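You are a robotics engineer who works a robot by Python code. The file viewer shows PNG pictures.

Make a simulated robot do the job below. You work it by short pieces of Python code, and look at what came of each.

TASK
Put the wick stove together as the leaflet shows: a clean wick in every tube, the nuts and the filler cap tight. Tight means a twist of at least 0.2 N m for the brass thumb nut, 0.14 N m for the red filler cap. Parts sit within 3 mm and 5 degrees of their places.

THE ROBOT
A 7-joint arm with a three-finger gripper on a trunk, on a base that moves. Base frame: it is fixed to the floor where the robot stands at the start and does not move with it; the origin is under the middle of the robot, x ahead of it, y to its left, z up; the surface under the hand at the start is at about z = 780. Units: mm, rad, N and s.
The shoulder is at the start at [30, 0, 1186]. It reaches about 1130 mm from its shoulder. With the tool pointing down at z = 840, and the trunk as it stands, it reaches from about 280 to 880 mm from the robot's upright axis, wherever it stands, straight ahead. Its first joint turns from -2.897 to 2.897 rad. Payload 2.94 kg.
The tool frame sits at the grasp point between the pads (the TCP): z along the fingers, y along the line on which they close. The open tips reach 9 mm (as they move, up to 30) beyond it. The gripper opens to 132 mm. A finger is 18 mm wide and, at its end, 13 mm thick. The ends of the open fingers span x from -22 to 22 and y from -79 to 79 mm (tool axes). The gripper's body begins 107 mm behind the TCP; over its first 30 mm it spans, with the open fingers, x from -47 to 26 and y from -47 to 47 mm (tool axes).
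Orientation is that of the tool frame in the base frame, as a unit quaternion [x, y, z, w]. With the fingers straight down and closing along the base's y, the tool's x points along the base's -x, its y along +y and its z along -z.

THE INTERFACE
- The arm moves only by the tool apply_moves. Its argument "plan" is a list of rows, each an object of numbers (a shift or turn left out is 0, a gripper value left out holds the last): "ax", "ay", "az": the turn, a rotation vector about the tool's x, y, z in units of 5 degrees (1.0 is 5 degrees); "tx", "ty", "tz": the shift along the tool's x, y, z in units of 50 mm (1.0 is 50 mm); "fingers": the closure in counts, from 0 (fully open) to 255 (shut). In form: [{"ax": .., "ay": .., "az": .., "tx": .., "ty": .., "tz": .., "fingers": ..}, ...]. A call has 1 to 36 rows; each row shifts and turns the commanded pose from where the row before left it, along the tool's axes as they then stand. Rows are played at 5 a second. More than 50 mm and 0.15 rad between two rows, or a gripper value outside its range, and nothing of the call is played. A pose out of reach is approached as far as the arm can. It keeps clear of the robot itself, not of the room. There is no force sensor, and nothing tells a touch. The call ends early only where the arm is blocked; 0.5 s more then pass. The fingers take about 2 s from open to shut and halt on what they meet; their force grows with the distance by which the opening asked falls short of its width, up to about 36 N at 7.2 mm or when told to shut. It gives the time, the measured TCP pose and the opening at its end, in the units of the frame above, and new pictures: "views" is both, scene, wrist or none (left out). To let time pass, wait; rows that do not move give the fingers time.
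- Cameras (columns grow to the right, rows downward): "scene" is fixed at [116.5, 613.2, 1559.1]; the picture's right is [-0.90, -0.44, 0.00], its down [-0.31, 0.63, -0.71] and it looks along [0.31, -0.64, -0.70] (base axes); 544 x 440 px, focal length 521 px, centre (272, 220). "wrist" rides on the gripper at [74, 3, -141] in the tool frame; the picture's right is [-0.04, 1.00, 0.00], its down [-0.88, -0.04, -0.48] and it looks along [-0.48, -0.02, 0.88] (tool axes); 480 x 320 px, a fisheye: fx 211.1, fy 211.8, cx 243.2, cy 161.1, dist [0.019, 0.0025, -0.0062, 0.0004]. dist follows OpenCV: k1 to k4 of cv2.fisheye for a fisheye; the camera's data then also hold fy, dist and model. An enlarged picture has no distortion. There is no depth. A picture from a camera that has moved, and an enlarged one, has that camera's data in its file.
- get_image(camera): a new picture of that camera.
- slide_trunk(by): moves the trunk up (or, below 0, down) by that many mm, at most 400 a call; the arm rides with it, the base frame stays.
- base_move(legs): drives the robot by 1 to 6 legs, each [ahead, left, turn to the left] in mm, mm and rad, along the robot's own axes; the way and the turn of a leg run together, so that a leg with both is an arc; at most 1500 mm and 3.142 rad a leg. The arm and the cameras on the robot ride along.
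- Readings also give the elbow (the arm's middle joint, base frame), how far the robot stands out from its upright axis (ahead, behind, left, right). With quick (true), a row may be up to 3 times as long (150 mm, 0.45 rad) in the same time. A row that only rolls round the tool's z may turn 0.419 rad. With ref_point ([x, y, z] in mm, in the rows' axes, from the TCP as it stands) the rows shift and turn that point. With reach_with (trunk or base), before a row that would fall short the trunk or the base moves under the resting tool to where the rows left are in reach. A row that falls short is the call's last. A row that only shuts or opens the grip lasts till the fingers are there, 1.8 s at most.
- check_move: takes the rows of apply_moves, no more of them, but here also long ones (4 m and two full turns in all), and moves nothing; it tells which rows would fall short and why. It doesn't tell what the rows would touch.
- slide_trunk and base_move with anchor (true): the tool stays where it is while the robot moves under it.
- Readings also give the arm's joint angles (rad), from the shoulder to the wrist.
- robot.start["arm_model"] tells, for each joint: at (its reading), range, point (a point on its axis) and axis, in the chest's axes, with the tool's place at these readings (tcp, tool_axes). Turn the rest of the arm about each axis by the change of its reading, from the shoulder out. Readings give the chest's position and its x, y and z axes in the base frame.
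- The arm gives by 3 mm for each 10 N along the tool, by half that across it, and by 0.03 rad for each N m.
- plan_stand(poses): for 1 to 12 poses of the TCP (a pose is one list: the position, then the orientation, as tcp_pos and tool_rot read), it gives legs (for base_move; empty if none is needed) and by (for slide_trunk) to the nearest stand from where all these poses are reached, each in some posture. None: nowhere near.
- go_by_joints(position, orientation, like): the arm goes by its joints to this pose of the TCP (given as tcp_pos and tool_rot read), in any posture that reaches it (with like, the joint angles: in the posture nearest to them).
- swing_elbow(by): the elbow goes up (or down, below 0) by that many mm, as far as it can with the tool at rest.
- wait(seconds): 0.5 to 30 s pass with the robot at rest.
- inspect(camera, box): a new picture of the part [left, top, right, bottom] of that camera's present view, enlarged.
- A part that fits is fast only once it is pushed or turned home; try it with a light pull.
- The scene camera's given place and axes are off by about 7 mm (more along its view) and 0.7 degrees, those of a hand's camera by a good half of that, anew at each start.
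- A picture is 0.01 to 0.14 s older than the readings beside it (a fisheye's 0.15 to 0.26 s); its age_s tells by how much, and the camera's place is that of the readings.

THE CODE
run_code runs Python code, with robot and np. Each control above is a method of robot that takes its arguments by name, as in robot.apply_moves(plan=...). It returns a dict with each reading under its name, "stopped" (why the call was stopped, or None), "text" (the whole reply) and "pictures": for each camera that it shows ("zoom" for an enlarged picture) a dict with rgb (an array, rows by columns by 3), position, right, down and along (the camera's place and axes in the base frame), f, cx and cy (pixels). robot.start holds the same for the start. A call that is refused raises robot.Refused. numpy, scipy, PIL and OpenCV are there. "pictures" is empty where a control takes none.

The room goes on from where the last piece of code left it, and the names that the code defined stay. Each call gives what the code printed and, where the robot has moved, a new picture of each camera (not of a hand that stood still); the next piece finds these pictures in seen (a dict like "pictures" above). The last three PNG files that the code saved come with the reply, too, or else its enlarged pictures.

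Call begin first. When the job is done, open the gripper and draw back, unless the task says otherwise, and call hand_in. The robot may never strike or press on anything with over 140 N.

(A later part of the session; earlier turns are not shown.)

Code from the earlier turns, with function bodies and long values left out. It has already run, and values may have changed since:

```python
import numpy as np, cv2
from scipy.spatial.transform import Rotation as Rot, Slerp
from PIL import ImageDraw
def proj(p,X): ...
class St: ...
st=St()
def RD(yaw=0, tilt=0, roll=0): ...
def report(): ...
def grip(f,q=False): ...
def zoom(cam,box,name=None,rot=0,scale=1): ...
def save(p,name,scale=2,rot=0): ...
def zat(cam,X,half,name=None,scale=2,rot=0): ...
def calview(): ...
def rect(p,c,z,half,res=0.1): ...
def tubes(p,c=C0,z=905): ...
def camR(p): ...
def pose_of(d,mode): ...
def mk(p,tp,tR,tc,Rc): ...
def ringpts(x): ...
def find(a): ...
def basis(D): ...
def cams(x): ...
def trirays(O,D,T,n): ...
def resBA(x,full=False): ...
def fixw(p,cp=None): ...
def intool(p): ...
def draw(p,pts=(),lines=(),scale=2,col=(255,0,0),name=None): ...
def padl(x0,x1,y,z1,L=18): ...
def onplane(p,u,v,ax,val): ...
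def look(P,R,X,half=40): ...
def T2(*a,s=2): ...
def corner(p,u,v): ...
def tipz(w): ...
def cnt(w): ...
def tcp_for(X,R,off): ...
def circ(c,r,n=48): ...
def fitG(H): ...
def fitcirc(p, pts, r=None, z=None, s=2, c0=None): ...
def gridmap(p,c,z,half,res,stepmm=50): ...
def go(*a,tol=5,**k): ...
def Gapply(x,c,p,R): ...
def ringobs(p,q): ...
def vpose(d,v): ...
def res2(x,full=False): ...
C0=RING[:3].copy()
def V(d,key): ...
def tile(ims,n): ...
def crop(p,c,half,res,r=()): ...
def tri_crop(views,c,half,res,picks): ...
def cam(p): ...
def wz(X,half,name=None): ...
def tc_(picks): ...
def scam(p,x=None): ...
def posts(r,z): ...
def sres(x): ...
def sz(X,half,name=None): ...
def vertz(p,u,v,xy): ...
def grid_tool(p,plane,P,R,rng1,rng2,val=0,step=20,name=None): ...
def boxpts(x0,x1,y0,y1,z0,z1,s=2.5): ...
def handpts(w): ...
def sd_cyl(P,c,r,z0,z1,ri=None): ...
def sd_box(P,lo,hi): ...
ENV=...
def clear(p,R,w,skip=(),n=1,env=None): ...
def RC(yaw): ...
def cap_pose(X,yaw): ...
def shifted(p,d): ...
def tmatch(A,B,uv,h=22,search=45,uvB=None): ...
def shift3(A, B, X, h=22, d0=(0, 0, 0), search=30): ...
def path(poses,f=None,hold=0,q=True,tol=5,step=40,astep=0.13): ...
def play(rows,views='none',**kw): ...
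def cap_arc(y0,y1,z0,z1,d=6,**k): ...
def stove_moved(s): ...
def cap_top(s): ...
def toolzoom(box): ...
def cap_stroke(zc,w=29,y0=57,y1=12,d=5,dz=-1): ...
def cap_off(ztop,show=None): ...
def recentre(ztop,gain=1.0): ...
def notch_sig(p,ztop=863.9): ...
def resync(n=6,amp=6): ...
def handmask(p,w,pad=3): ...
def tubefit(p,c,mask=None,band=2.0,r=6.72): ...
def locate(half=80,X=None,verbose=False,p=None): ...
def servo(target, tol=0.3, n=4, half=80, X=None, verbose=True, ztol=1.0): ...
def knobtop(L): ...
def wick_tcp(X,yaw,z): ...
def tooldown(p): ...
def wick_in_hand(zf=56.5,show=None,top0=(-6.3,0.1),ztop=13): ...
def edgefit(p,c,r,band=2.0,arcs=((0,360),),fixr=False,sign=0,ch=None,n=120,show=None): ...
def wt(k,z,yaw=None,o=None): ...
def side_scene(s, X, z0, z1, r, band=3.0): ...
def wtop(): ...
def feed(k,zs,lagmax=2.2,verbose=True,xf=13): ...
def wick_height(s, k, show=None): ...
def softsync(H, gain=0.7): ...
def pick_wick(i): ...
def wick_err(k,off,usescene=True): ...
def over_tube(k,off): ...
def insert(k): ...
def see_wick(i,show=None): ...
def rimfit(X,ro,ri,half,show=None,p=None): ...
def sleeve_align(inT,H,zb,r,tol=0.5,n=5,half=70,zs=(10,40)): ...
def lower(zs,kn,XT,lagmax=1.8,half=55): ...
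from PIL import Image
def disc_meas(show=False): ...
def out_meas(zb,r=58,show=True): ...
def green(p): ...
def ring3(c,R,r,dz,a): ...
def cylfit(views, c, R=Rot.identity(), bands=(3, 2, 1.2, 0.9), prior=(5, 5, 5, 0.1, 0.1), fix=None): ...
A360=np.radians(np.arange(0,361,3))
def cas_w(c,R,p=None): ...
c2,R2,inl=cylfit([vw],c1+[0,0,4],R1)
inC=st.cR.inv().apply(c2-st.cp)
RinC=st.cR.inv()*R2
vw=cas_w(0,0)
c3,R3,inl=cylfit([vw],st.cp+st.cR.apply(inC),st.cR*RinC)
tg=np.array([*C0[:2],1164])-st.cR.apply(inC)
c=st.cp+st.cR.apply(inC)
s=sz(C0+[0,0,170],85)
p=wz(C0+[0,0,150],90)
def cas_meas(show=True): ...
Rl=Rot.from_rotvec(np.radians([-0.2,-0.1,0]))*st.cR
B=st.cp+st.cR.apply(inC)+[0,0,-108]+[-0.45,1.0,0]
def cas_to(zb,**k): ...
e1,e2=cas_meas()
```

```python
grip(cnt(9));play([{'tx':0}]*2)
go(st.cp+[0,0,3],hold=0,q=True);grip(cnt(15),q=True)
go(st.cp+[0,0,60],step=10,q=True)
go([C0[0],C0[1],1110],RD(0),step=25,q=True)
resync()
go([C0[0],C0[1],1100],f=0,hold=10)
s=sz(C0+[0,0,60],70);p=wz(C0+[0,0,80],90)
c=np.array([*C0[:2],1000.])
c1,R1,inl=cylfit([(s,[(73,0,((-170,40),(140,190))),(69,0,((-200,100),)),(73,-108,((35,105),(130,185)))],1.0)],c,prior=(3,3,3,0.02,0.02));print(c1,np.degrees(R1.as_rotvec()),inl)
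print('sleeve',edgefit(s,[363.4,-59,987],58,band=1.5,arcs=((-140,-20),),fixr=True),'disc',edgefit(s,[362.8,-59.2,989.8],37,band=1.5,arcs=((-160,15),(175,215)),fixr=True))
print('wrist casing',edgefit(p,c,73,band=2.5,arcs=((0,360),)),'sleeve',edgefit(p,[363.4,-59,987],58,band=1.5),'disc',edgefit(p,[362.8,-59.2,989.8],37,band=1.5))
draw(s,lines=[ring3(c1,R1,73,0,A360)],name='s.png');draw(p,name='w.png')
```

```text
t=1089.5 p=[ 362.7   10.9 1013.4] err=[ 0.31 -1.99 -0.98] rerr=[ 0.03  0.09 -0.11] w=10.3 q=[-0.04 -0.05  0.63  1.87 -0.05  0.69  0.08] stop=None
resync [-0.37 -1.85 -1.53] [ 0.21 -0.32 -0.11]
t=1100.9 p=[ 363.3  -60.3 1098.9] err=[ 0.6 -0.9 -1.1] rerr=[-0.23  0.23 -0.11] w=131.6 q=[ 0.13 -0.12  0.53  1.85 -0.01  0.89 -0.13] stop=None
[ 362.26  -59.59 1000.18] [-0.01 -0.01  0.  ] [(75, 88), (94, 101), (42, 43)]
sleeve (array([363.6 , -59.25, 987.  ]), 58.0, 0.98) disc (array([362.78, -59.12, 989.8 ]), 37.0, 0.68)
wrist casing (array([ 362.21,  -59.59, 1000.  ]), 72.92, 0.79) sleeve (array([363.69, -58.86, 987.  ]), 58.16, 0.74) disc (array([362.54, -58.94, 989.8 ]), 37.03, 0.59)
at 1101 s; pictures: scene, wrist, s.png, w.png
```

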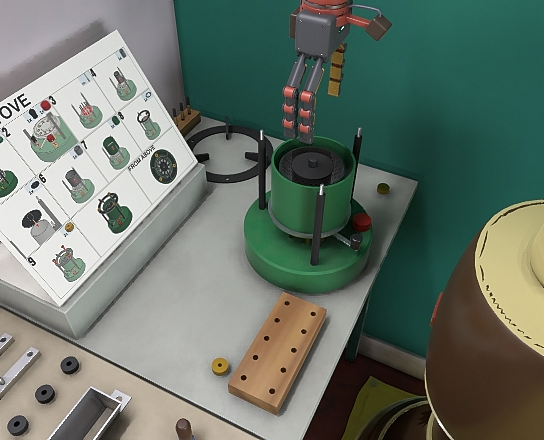

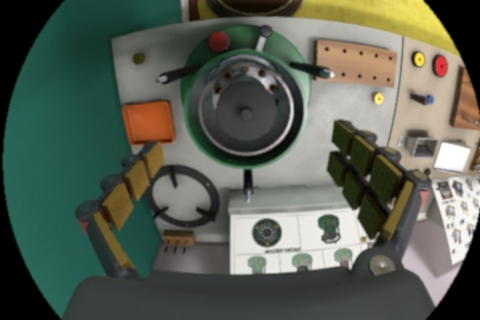

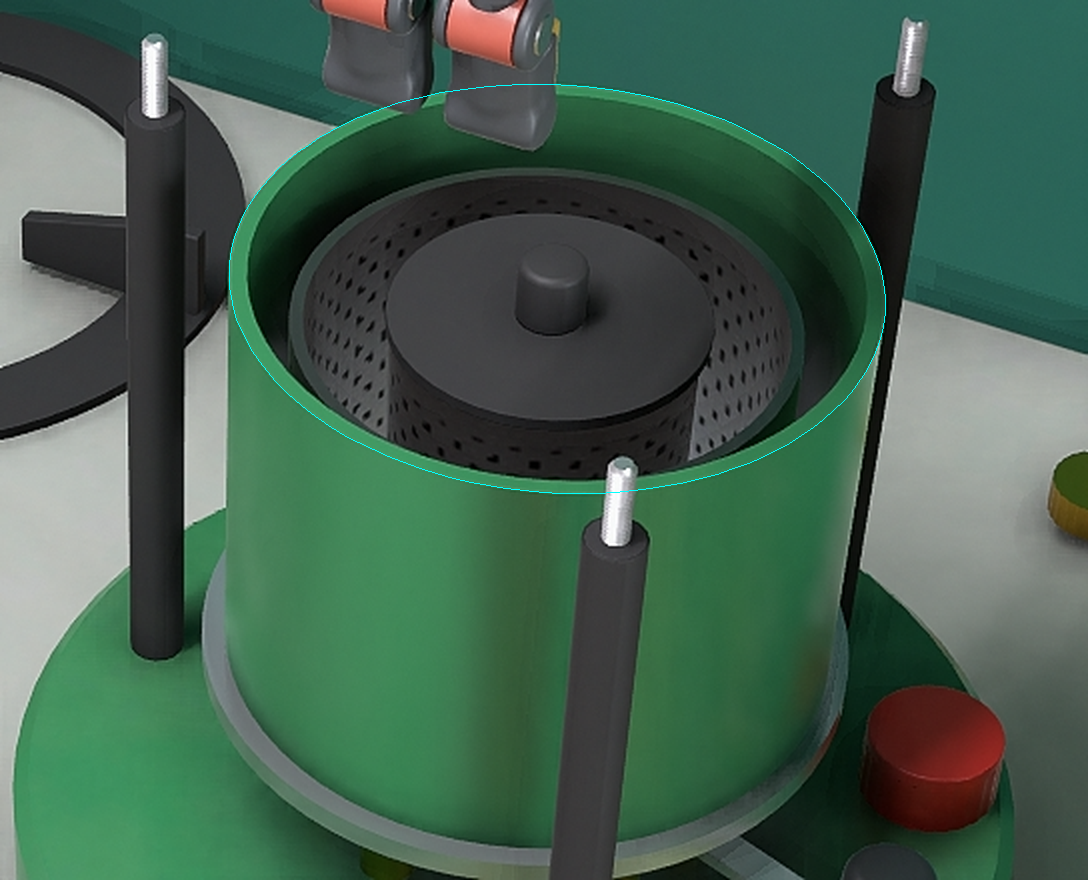

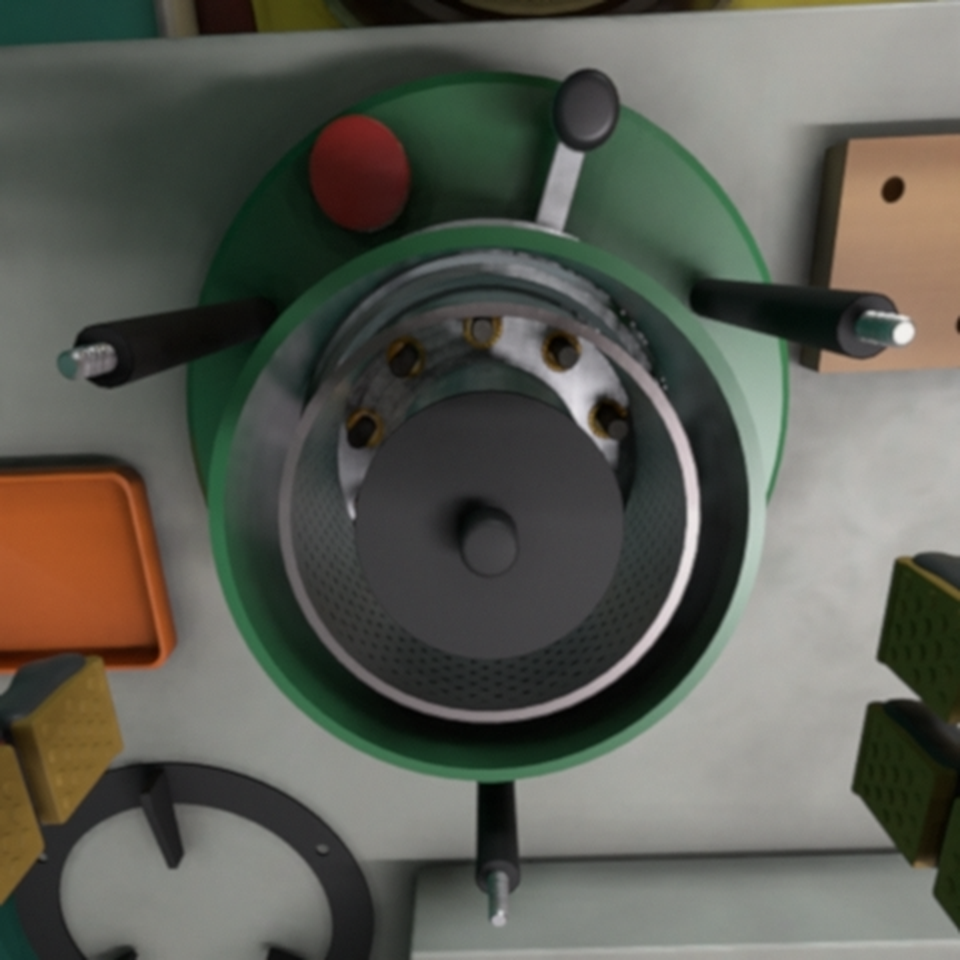

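```python
ENV['casing']=lambda P:sd_cyl(P,C0,73.6,892,1000.3,68.4)
for z in (1100,960,900): print(z,clear(np.array([680,-253,z]),RD(0),40,n=2))
go([C0[0],C0[1],1110],f=cnt(40),q=True)
go([560,-240,1110],step=35,q=True)
go([690,-253,1000],step=30,q=True)
resync()
go([690,-253,960],step=30,hold=3)
RC=np.array([660,-253,784.])
pR1=wz(RC,80,'w.png');sR=sz(RC,55,'s.png')
print(robot.wait(seconds=0.5)['text'])
```

```text
1100 [(62.0, 'body', 'sidewall'), (65.2, 'thumb', 'sidewall')]
960 [(62.0, 'body', 'sidewall'), (65.2, 'thumb', 'sidewall')]
900 [(62.0, 'body', 'sidewall'), (65.2, 'thumb', 'sidewall')]
resync [-0.04  0.07  0.35] [-0.19  0.13  0.  ]
t=1112.5 p=[ 690.5 -253.6  959.6] err=[ 0.5 -0.6 -0.4] rerr=[ 0.23  0.11 -0.11] w=40.0 q=[ 0.32  0.98  0.23  0.75  0.    1.18 -0.32] stop=None
time_s: 1113.0
tcp_pos: [690.5, -253.6, 959.6]
tool_rot: [0.001, 1.0, 0.001, -0.001]
gripper_width: 40.0
joint angles: [0.321, 0.983, 0.229, 0.754, 0.003, 1.175, -0.319]
elbow: [306.8, -130.2, 1350.8]
trunk travel left (down, up): [-250.0, 290.0]
robot x, y, heading: [-111.5, 2.0, 0.002]
stands out: [856.0, 286.0, 273.0, 310.0]
chest position: [-107.1, -0.6, 1186.3]
chest axes: [[1.0, 0.0016, -0.0033], [-0.0016, 1.0, 0.0006], [0.0033, -0.0006, 1.0]]
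at 1113 s; pictures: scene, wrist, w.png, s.png
```

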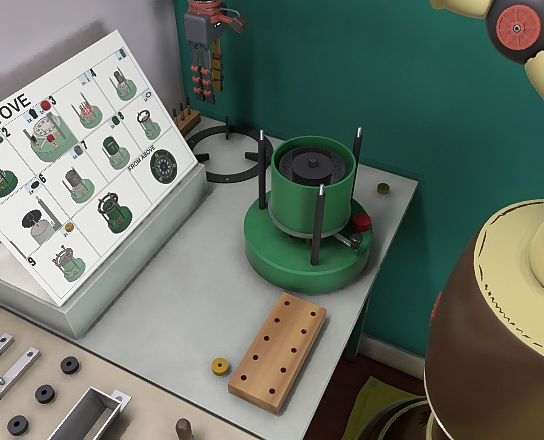

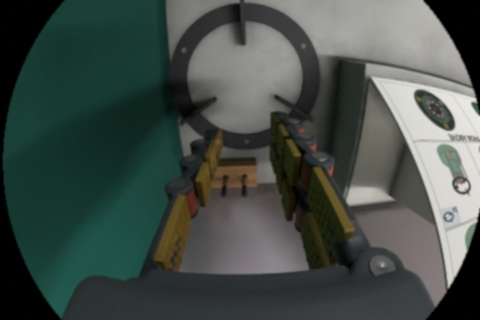

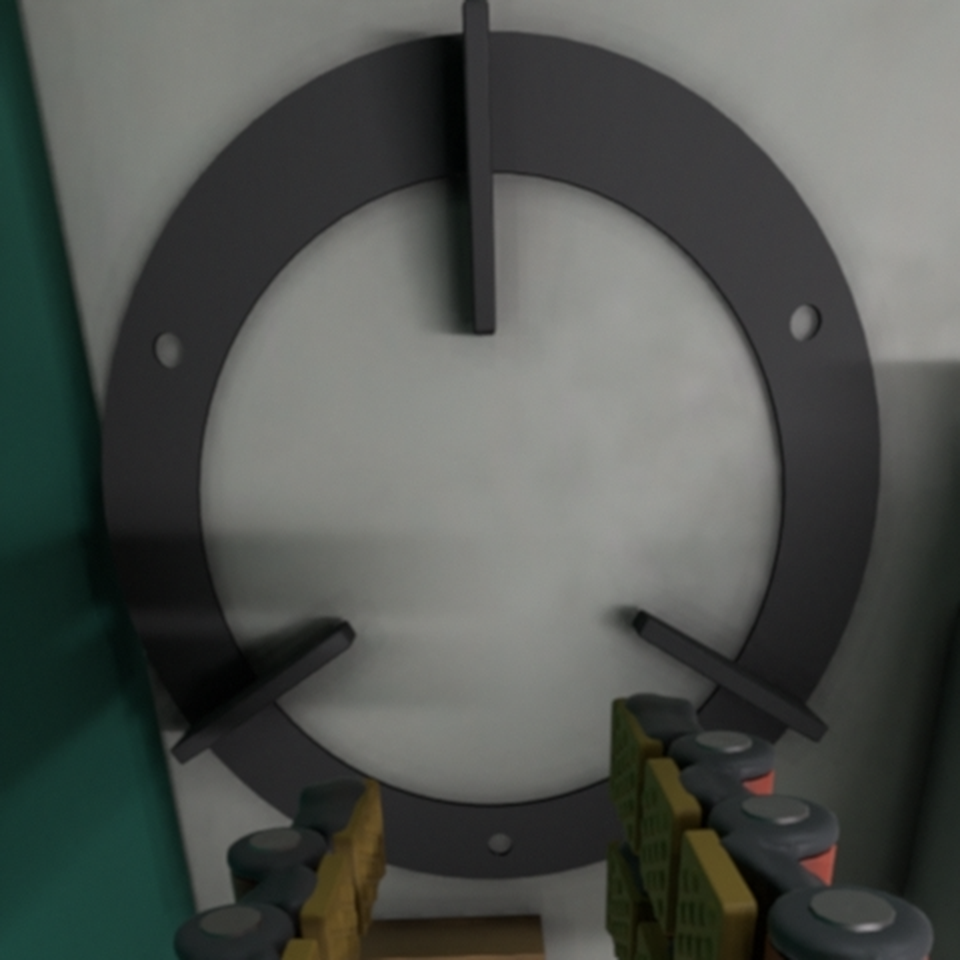

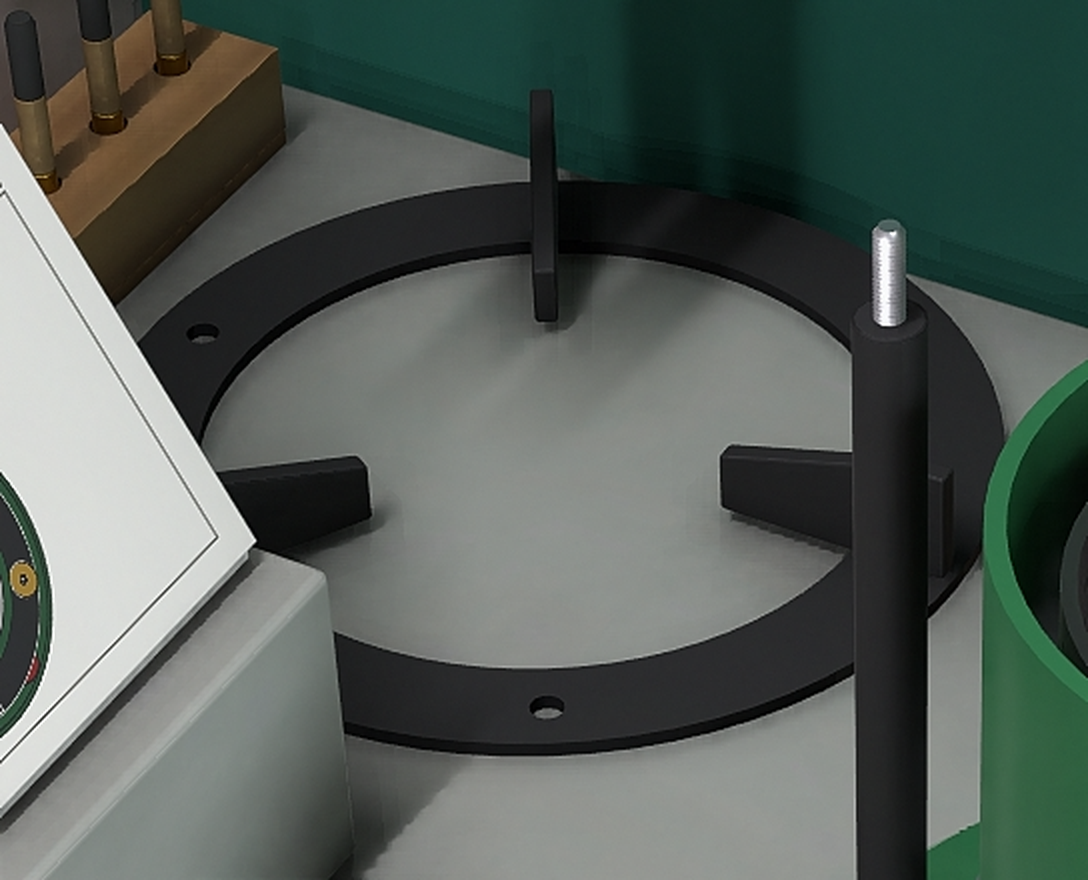

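```python
for z in (783,784):
    o=edgefit(pR1,[660,-253,z],113,band=4,arcs=((70,170),(190,250),(-12,12)));i_=edgefit(pR1,[660,-253,z],87,band=4,arcs=((70,170),(190,290),(-15,15)))
    print(z,o,i_)
    print('  scene',edgefit(sR,[*o[0][:2],z],o[1],band=3,arcs=((-50,-10),(250,290))),edgefit(sR,[*o[0][:2],z],i_[1],band=3,arcs=((100,150),)))
RC=np.array([*i_[0][:2],783.5]);ims=[];HL=[]
for a in (0,120,240):
    h=RC+100*np.array([np.cos(np.radians(a)),np.sin(np.radians(a)),0]);c,r,q=edgefit(pR1,h,3.8,band=2.5);c,r,q=edgefit(pR1,c,r,band=1.0);HL.append(c);d=c-RC
    print(a,c,r,q,np.hypot(*d[:2]),np.degrees(np.arctan2(d[1],d[0])));ims.append(crop(pR1,c,10,0.05,r=(r,)))
tile(ims,3).save('h.png')
# near fin on the vertical plane y = const, from the scene camera
def vplane(p,P0,u,lo,hi,z0,z1,res=0.1):
    us=np.arange(lo,hi,res);zs=np.arange(z1,z0,-res);P=np.array([P0[0],P0[1],0])+us[None,:,None]*np.array(u,float)+zs[:,None,None]*np.array([0,0,1.])
    uv=proj(p,P.reshape(-1,3)).reshape(len(zs),len(us),2).astype(np.float32)
    im=cv2.remap(p['rgb'],uv[...,0]-.5,uv[...,1]-.5,cv2.INTER_CUBIC);im=Image.fromarray(np.clip(255*(im/255.)**0.5,0,255).astype(np.uint8));D=ImageDraw.Draw(im)
    for z in range(int(np.ceil(z0/10)*10),int(z1),10): D.line([0,(z1-z)/res,12,(z1-z)/res],fill=(255,0,0));D.text((14,(z1-z)/res-5),str(z),fill=(255,0,0))
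    for x in range(int(np.ceil(lo/10)*10),int(hi),10): D.line([(x-lo)/res,0,(x-lo)/res,12],fill=(255,0,0));D.text(((x-lo)/res-5,14),str(x),fill=(255,0,0))
    return im
s2=sz([580,-253,800],30)
vplane(s2,RC+[0,3,0],[-1,0,0],35,125,770,830).save('f.png')
draw(pR1,lines=[circ(RC,o[1],96),circ(RC,i_[1],96),np.array([[550,-362,780],[760,-362,780]]),np.array([[550,-370,780],[760,-370,780]])],name='w.png')
```

```text
783 (array([ 658.95, -251.88,  783.  ]), 113.29, 0.92) (array([ 658.57, -251.89,  783.  ]), 85.31, 0.87)
  scene (array([ 659.36, -254.94,  783.  ]), 113.27, 0.79) (array([ 659.07, -254.34,  783.  ]), 85.75, 1.0)
784 (array([ 658.84, -251.89,  784.  ]), 112.94, 0.94) (array([ 658.45, -251.89,  784.  ]), 85.03, 0.9)
  scene (array([ 658.83, -254.04,  784.  ]), 112.89, 0.79) (array([ 658.45, -253.28,  784.  ]), 85.72, 1.0)
0 [ 758.21 -252.11  783.5 ] 3.58 0.63 99.7571827807774 -0.13101762605751022
120 [ 608.83 -165.64  783.5 ] 3.64 0.78 99.50202430028179 119.91426375663829
240 [ 608.63 -337.97  783.5 ] 3.8 0.68 99.45796449863286 -120.06243885881737
at 1113 s; pictures: h.png, f.png, w.png
```

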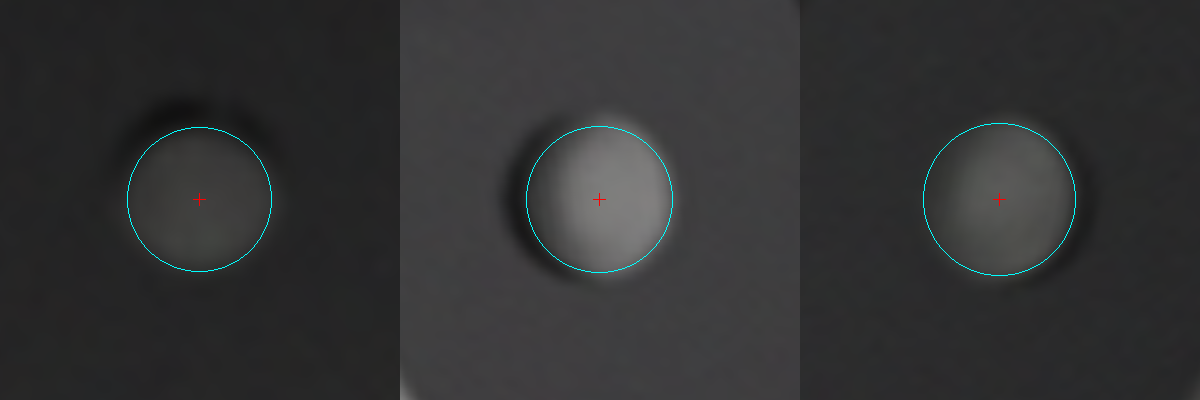

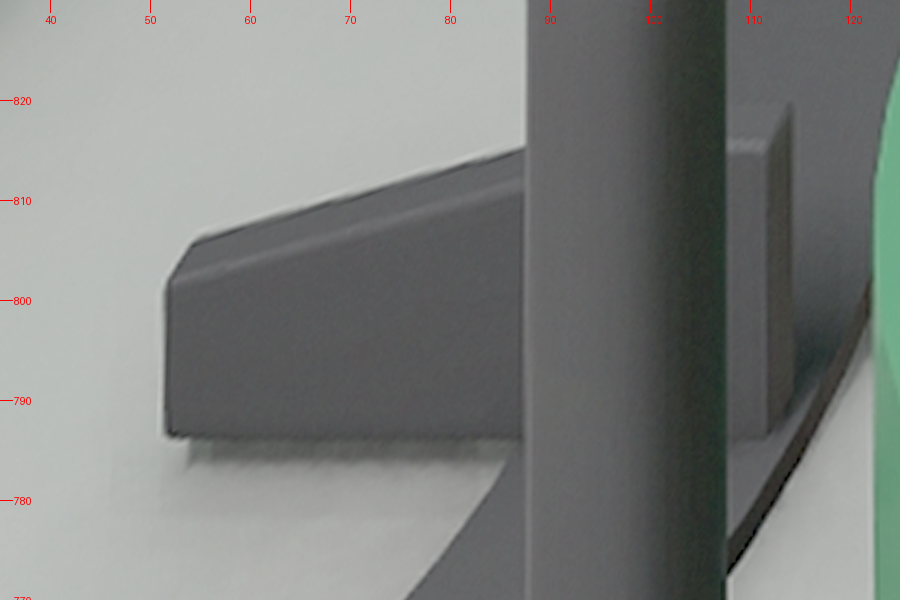

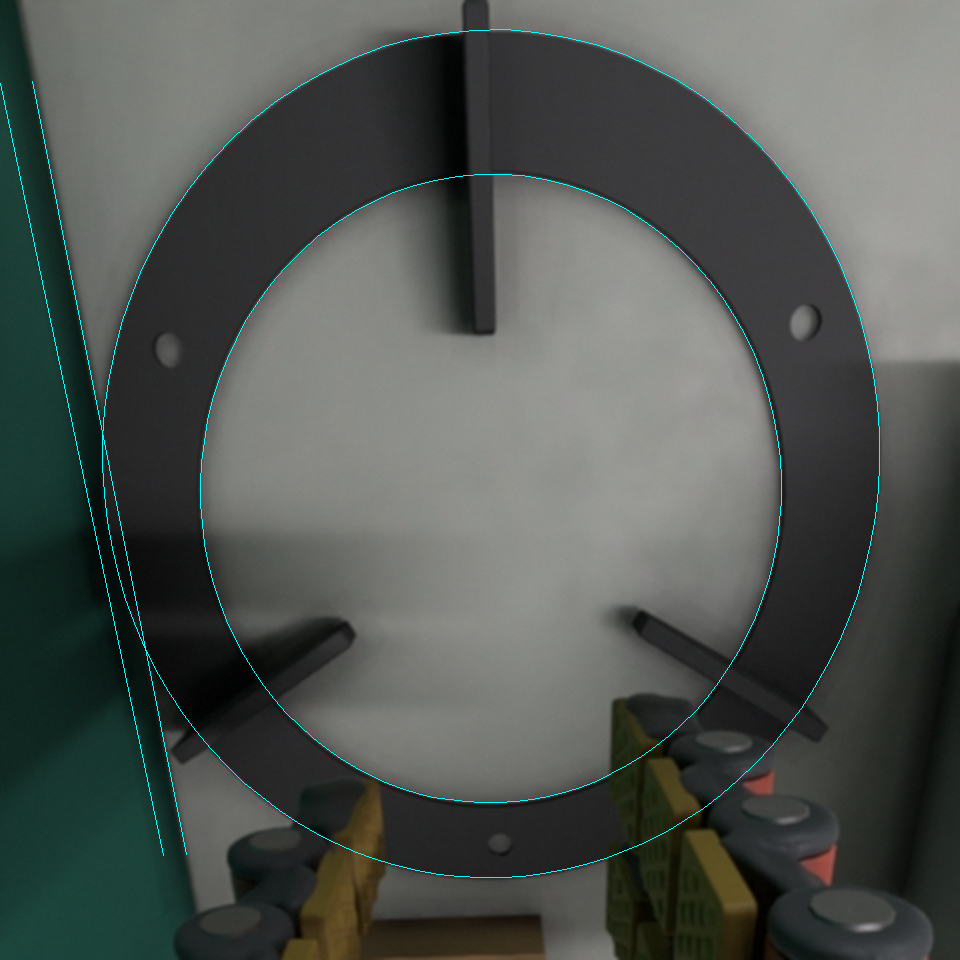

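```python
RC=np.array([658.7,-251.9,784.])
print(clear(np.array([588.7,-251.9,814]),RD(0),18,n=4,skip=('ring',)))
go([588.7,-251.9,900],step=25,f=cnt(18),q=True)
resync()
go([588.7,-251.9,850],step=15,hold=3)
def ringw(c,R=Rot.identity(),half=110,prior=(3,3,1,0.003,0.003)):
    p=wz(c-[35,0,0],half);p['mask']=handmask(p,st.w,3)
    v=(p,[(113,0,((75,165),(195,285),(-45,45))),(86,0,((140,165),(195,220))),(86,-4,((-45,45),(75,110),(250,285)))],1.0)
    return v,cylfit([v],c,R,prior=prior)
v,(c,R,inl)=ringw(RC);print(c,np.degrees(R.as_rotvec()),inl)
fin=np.array([[-52,2.5,16],[-100,2.5,30],[-112,2.5,30],[-112,-2.5,30],[-100,-2.5,30],[-52,-2.5,16],[-52,2.5,16]])
draw(v[0],lines=[ring3(c,R,113,0,A360),ring3(c,R,86,0,A360),c+fin],name='w.png')
```

```text
[(5.8, 'pair', 'table'), (5.8, 'thumb', 'table'), (63.1, 'body', 'sidewall'), (67.0, 'thumb', 'sidewall')]
resync [-0.85 -0.31  0.15] [ 0.17  0.13 -0.11]
t=1120.6 p=[ 588.8 -252.1  849.8] err=[ 0.1 -0.2 -0.2] rerr=[ 0.11  0.11 -0.11] w=17.7 q=[ 0.36  0.79  0.47  1.07  0.    0.81 -0.36] stop=None
[ 658.18 -252.9   784.04] [-0.14 -0.15  0.  ] [(47, 93), (12, 18), (12, 55)]
at 1121 s; pictures: scene, wrist, w.png
```

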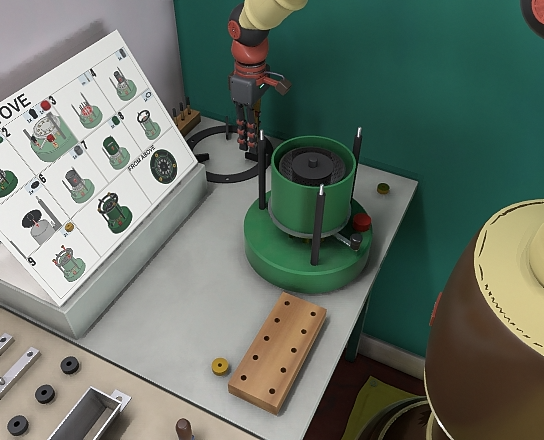

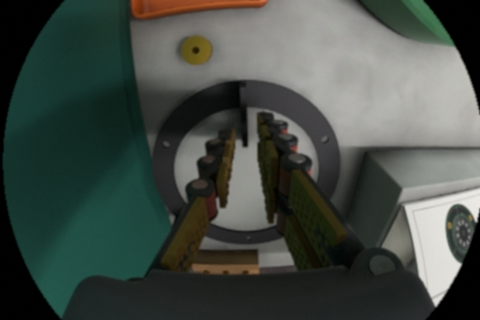

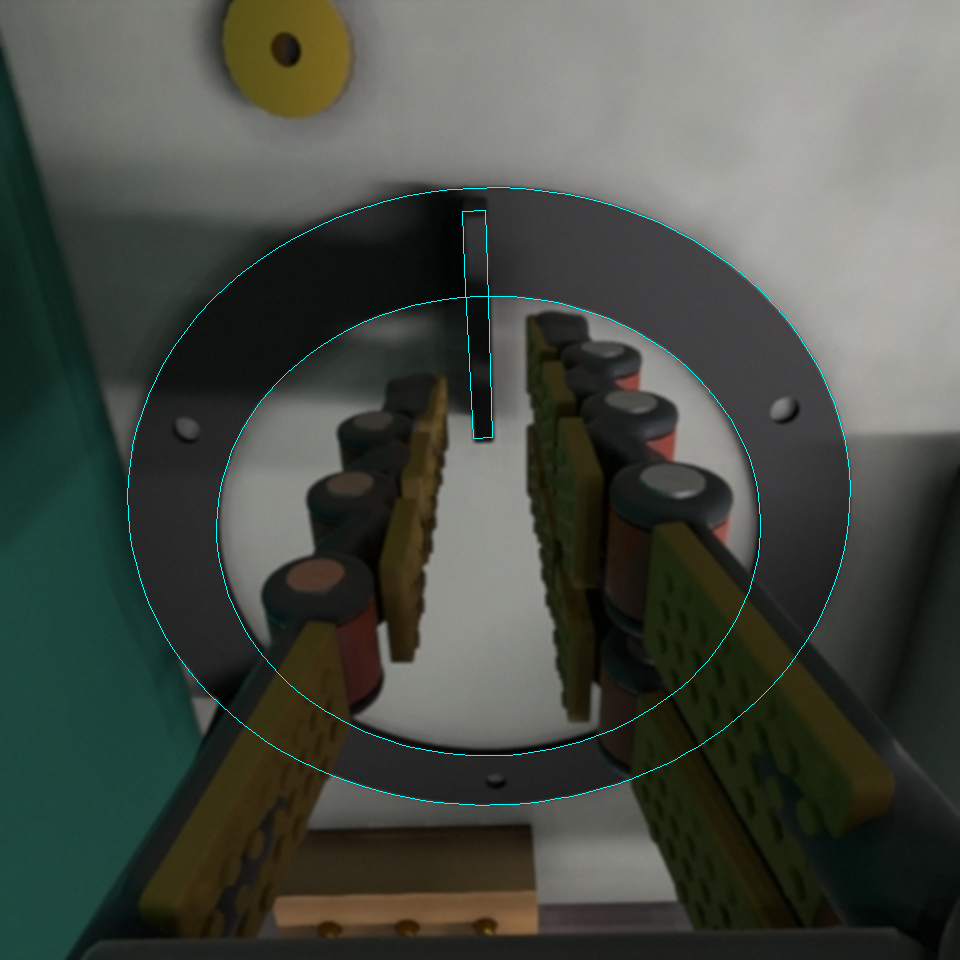

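```python
go([588.3,-252.7,822],step=10,hold=1,q=True)
go([588.3,-252.7,814.3],step=4,hold=3)
v,(c,R,inl)=ringw(c,half=115);print(c,np.degrees(R.as_rotvec()),inl)
grip(cnt(10),q=True);grip(255);play([{'tx':0}]*2)
v,(c,R,inl)=ringw(c,half=115);print(c,np.degrees(R.as_rotvec()),inl)
go(st.cp+[0,1,12],step=3,hold=3)
s=sz(RC+[0,0,10],55);p=wz(c+[-35,0,12],115)
c=c+[0,1,12]
draw(p,lines=[ring3(c,R,113,0,A360),ring3(c,R,86,0,A360),c+fin],name='w.png');draw(s,lines=[ring3(c,R,113,0,A360),ring3(c,R,86,0,A360)],name='s.png')
```

```text
t=1122.7 p=[ 588.5 -252.6  813.8] err=[ 0.2  0.1 -0.5] rerr=[ 0.11  0.11 -0.11] w=17.7 q=[ 0.36  0.84  0.48  1.04  0.    0.78 -0.36] stop=None
[ 657.81 -253.39  784.83] [-0.1  -0.18 -0.  ] [(42, 93), (10, 18), (6, 55)]
t=1124.3 p=[ 588.3 -253.5  814.4] err=[ 0.  -0.8  0.1] rerr=[-0.11  0.    0.  ] w=5.9 q=[ 0.36  0.84  0.48  1.05 -0.    0.77 -0.36] stop=None
[ 657.94 -252.87  784.16] [-0.05 -0.03 -0.  ] [(33, 93), (15, 18), (5, 55)]
t=1126.5 p=[ 588.3 -251.6  827.6] err=[0.  0.1 1.3] rerr=[0. 0. 0.] w=5.9 q=[ 0.36  0.82  0.48  1.06 -0.    0.78 -0.36] stop=None
at 1127 s; pictures: scene, wrist, w.png, s.png
```

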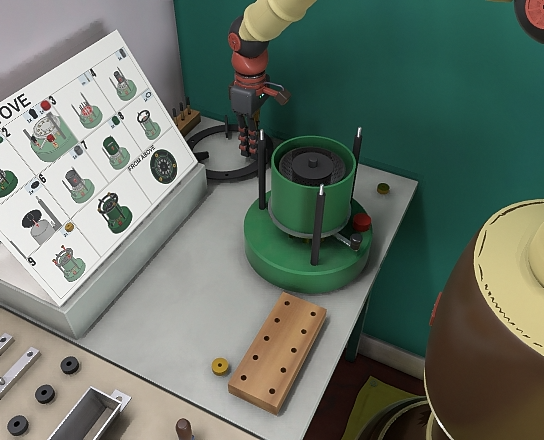

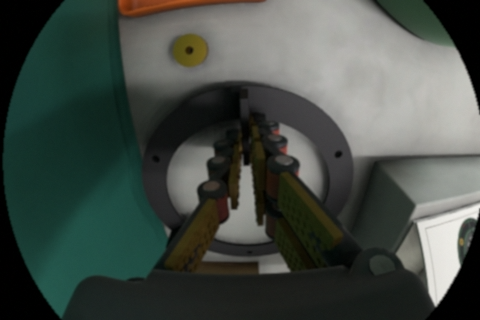

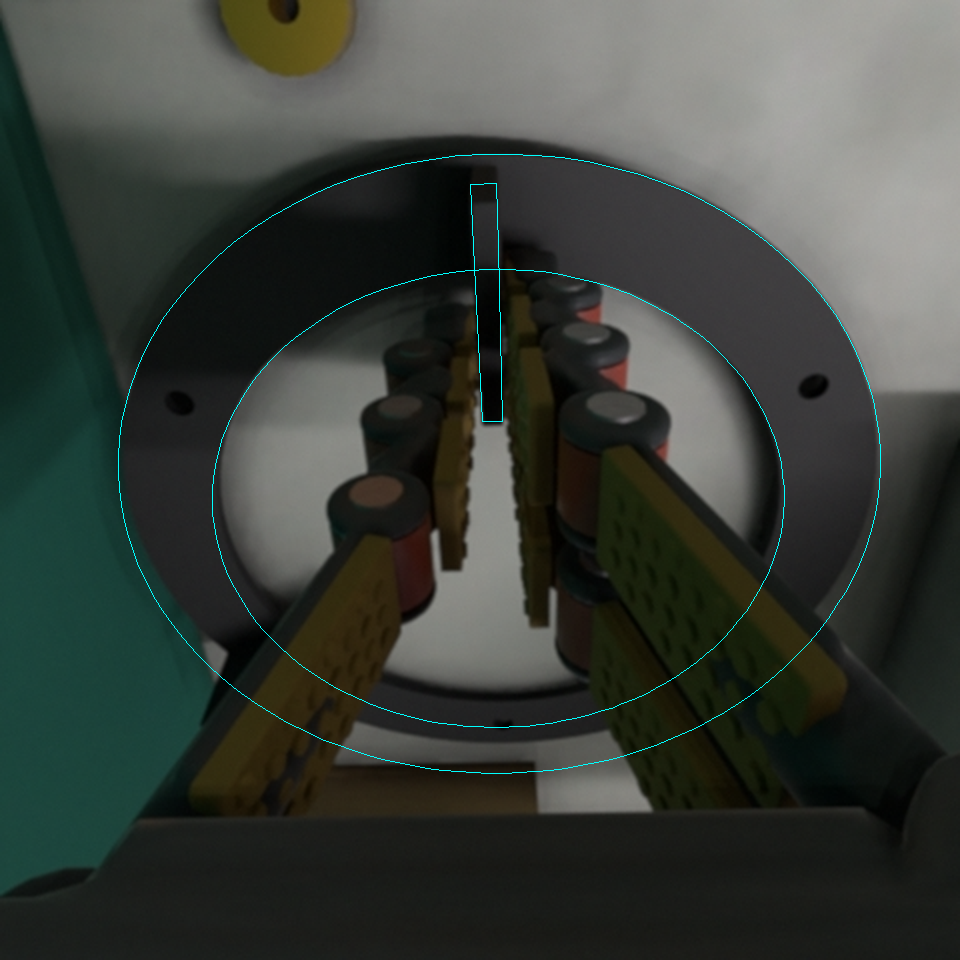

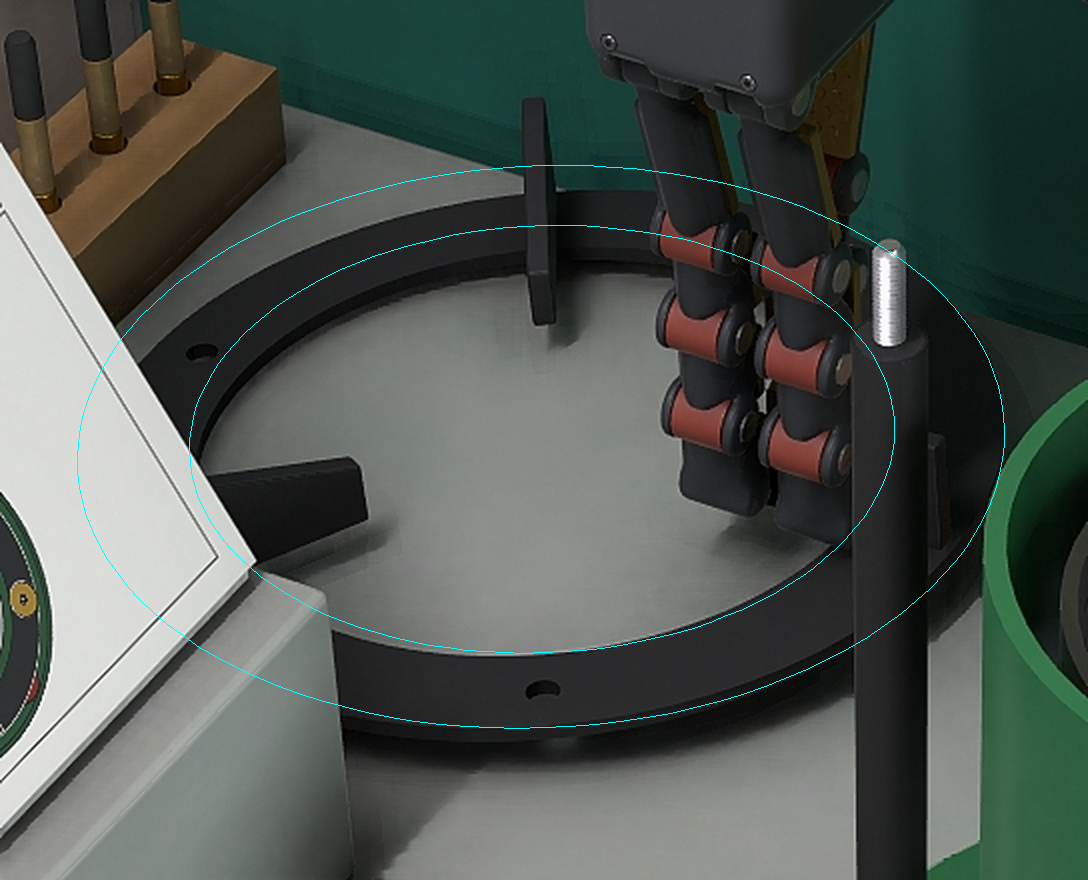

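```python
def ringfit(c,R,show=False,scene=True,prior=(5,5,8,0.1,0.1)):
    p=wz(c-[35,0,0],118);p['mask']=handmask(p,st.w,3)
    v=[(p,[(113,0,((75,165),(195,285),(-25,25))),(86,0,((110,165),(195,250))),(86,-4,((-25,25),))],1.0)]
    c1,R1,inl=cylfit(v,c,R,prior=prior,bands=(4,3,2,1.2,0.9))
    if show: draw(p,lines=[ring3(c1,R1,113,0,A360),ring3(c1,R1,86,0,A360),c1+R1.apply(fin)],name='w.png')
    return c1,R1,inl
piv=np.array([588.3,-251.7,805.])
R=Rot.from_euler('y',3.7,degrees=True);cc=piv+R.apply(c-piv)
c1,R1,inl=ringfit(cc,R);print(c1,np.degrees(R1.as_rotvec()),inl,'far bottom',c1+R1.apply([113,0,-4]))
for k in range(2):
    go(st.cp+[0,0,8],step=3,hold=3)
    R=Rot.from_euler('y',1.2,degrees=True)*R1
    c1,R1,inl=ringfit(c1+[0,0,6],R,show=True);print(c1,np.degrees(R1.as_rotvec()),inl,'far bottom',c1+R1.apply([113,0,-4]))
s=sz(RC+[0,0,10],55);draw(s,lines=[ring3(c1,R1,113,0,A360),ring3(c1,R1,86,0,A360)],name='s.png')
```

```text
[ 657.52 -251.82  791.27] [0.13 3.8  0.  ] [(34, 79), (23, 38), (1, 17)] far bottom [ 770.01 -251.79  779.79]
t=1127.8 p=[ 587.4 -252.   834.9] err=[-0.9 -0.3  0.6] rerr=[-0.11  0.11  0.  ] w=5.9 q=[ 0.36  0.81  0.47  1.07 -0.    0.79 -0.36] stop=None
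[ 657.11 -251.94  796.41] [0.22 6.12 0.  ] [(37, 79), (26, 38), (0, 17)] far bottom [ 769.04 -251.89  780.39]
t=1129.1 p=[ 587.7 -251.7  843.3] err=[-0.6  0.   1. ] rerr=[0.   0.11 0.  ] w=5.9 q=[ 0.36  0.79  0.47  1.07 -0.    0.8  -0.36] stop=None
[ 656.29 -252.18  800.83] [-0.59  8.69 -0.05] [(30, 79), (28, 38), (0, 17)] far bottom [ 767.39 -252.41  779.81]
at 1129 s; pictures: scene, wrist, w.png, s.png
```

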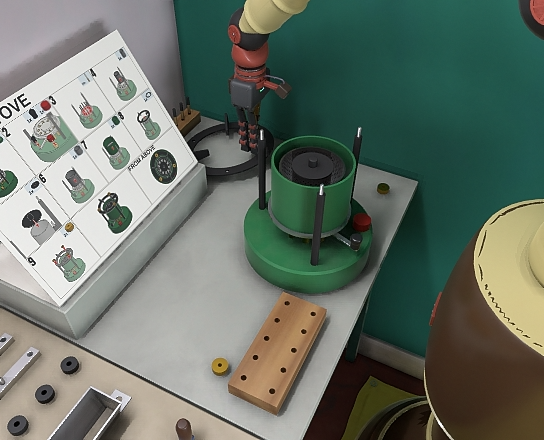

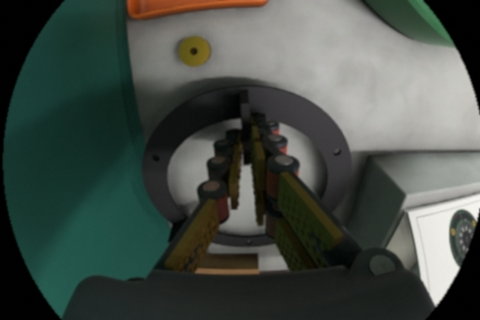

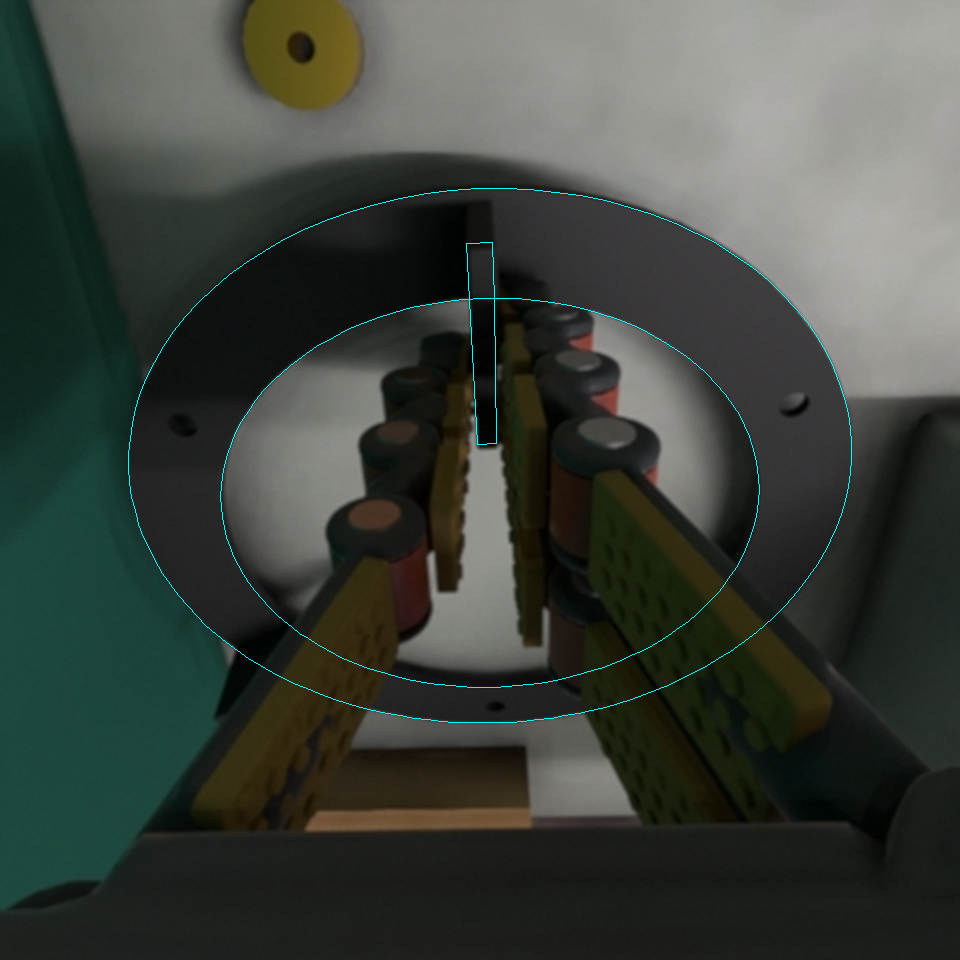

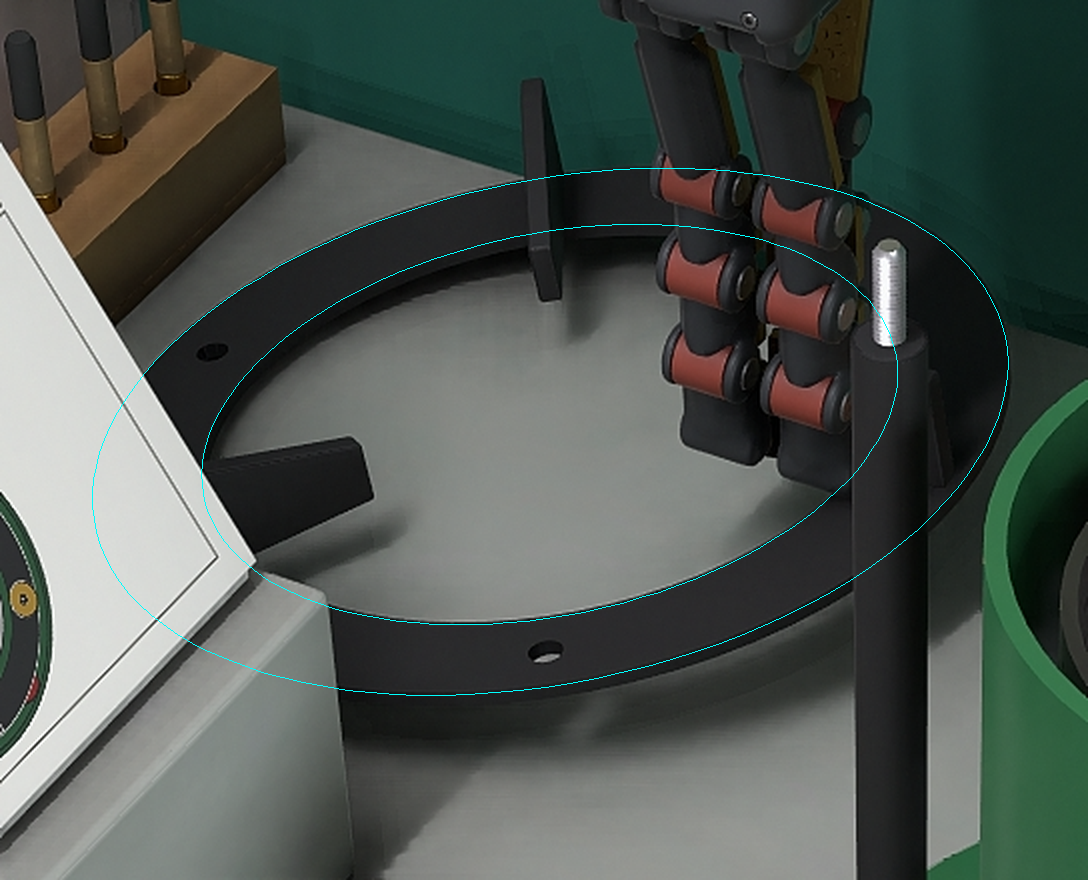

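```python
for k in range(3):
    go(st.cp+[-0.8,0,6],step=3,hold=3)
    R=Rot.from_euler('y',0.9,degrees=True)*R1
    c1,R1,inl=ringfit(c1+[-0.6,0,4.5],R,show=True);print(c1,np.degrees(R1.as_rotvec()),inl,'far bottom',c1+R1.apply([113,0,-4]),'in tool',st.cR.inv().apply(c1+R1.apply([-70,0,0])-st.cp))
s=sz(RC+[0,0,10],55);draw(s,lines=[ring3(c1,R1,113,0,A360),ring3(c1,R1,86,0,A360)],name='s.png')
```

```text
t=1130.6 p=[ 587.6 -252.7  848.5] err=[ 0.1 -1.   0.2] rerr=[0. 0. 0.] w=5.9 q=[ 0.36  0.79  0.47  1.08 -0.    0.8  -0.36] stop=None
[ 655.31 -252.36  805.93] [-1.16  9.55 -0.09] [(29, 79), (29, 38), (0, 17)] far bottom [ 766.08 -252.82  783.24] in tool [ 1.22 -0.43 30.76]
t=1131.8 p=[ 586.6 -250.7  854.9] err=[-0.1  1.   0.6] rerr=[0. 0. 0.] w=5.9 q=[ 0.36  0.77  0.47  1.09 -0.    0.81 -0.36] stop=None
[ 654.52 -252.36  811.8 ] [-1.12  9.45 -0.09] [(29, 79), (30, 38), (0, 17)] far bottom [ 765.33 -252.8   789.3 ] in tool [ 1.23 -0.43 31.01]
t=1133.1 p=[ 584.1 -252.2  859.3] err=[-1.8 -0.5 -1. ] rerr=[0. 0. 0.] w=5.9 q=[ 0.36  0.76  0.47  1.09 -0.    0.81 -0.36] stop=None
[ 653.62 -252.33  817.69] [-0.99  9.57 -0.08] [(25, 79), (27, 38), (1, 17)] far bottom [ 764.39 -252.72  794.96] in tool [ 1.3  -0.44 30.98]
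at 1133 s; pictures: scene, wrist, w.png, s.png
```

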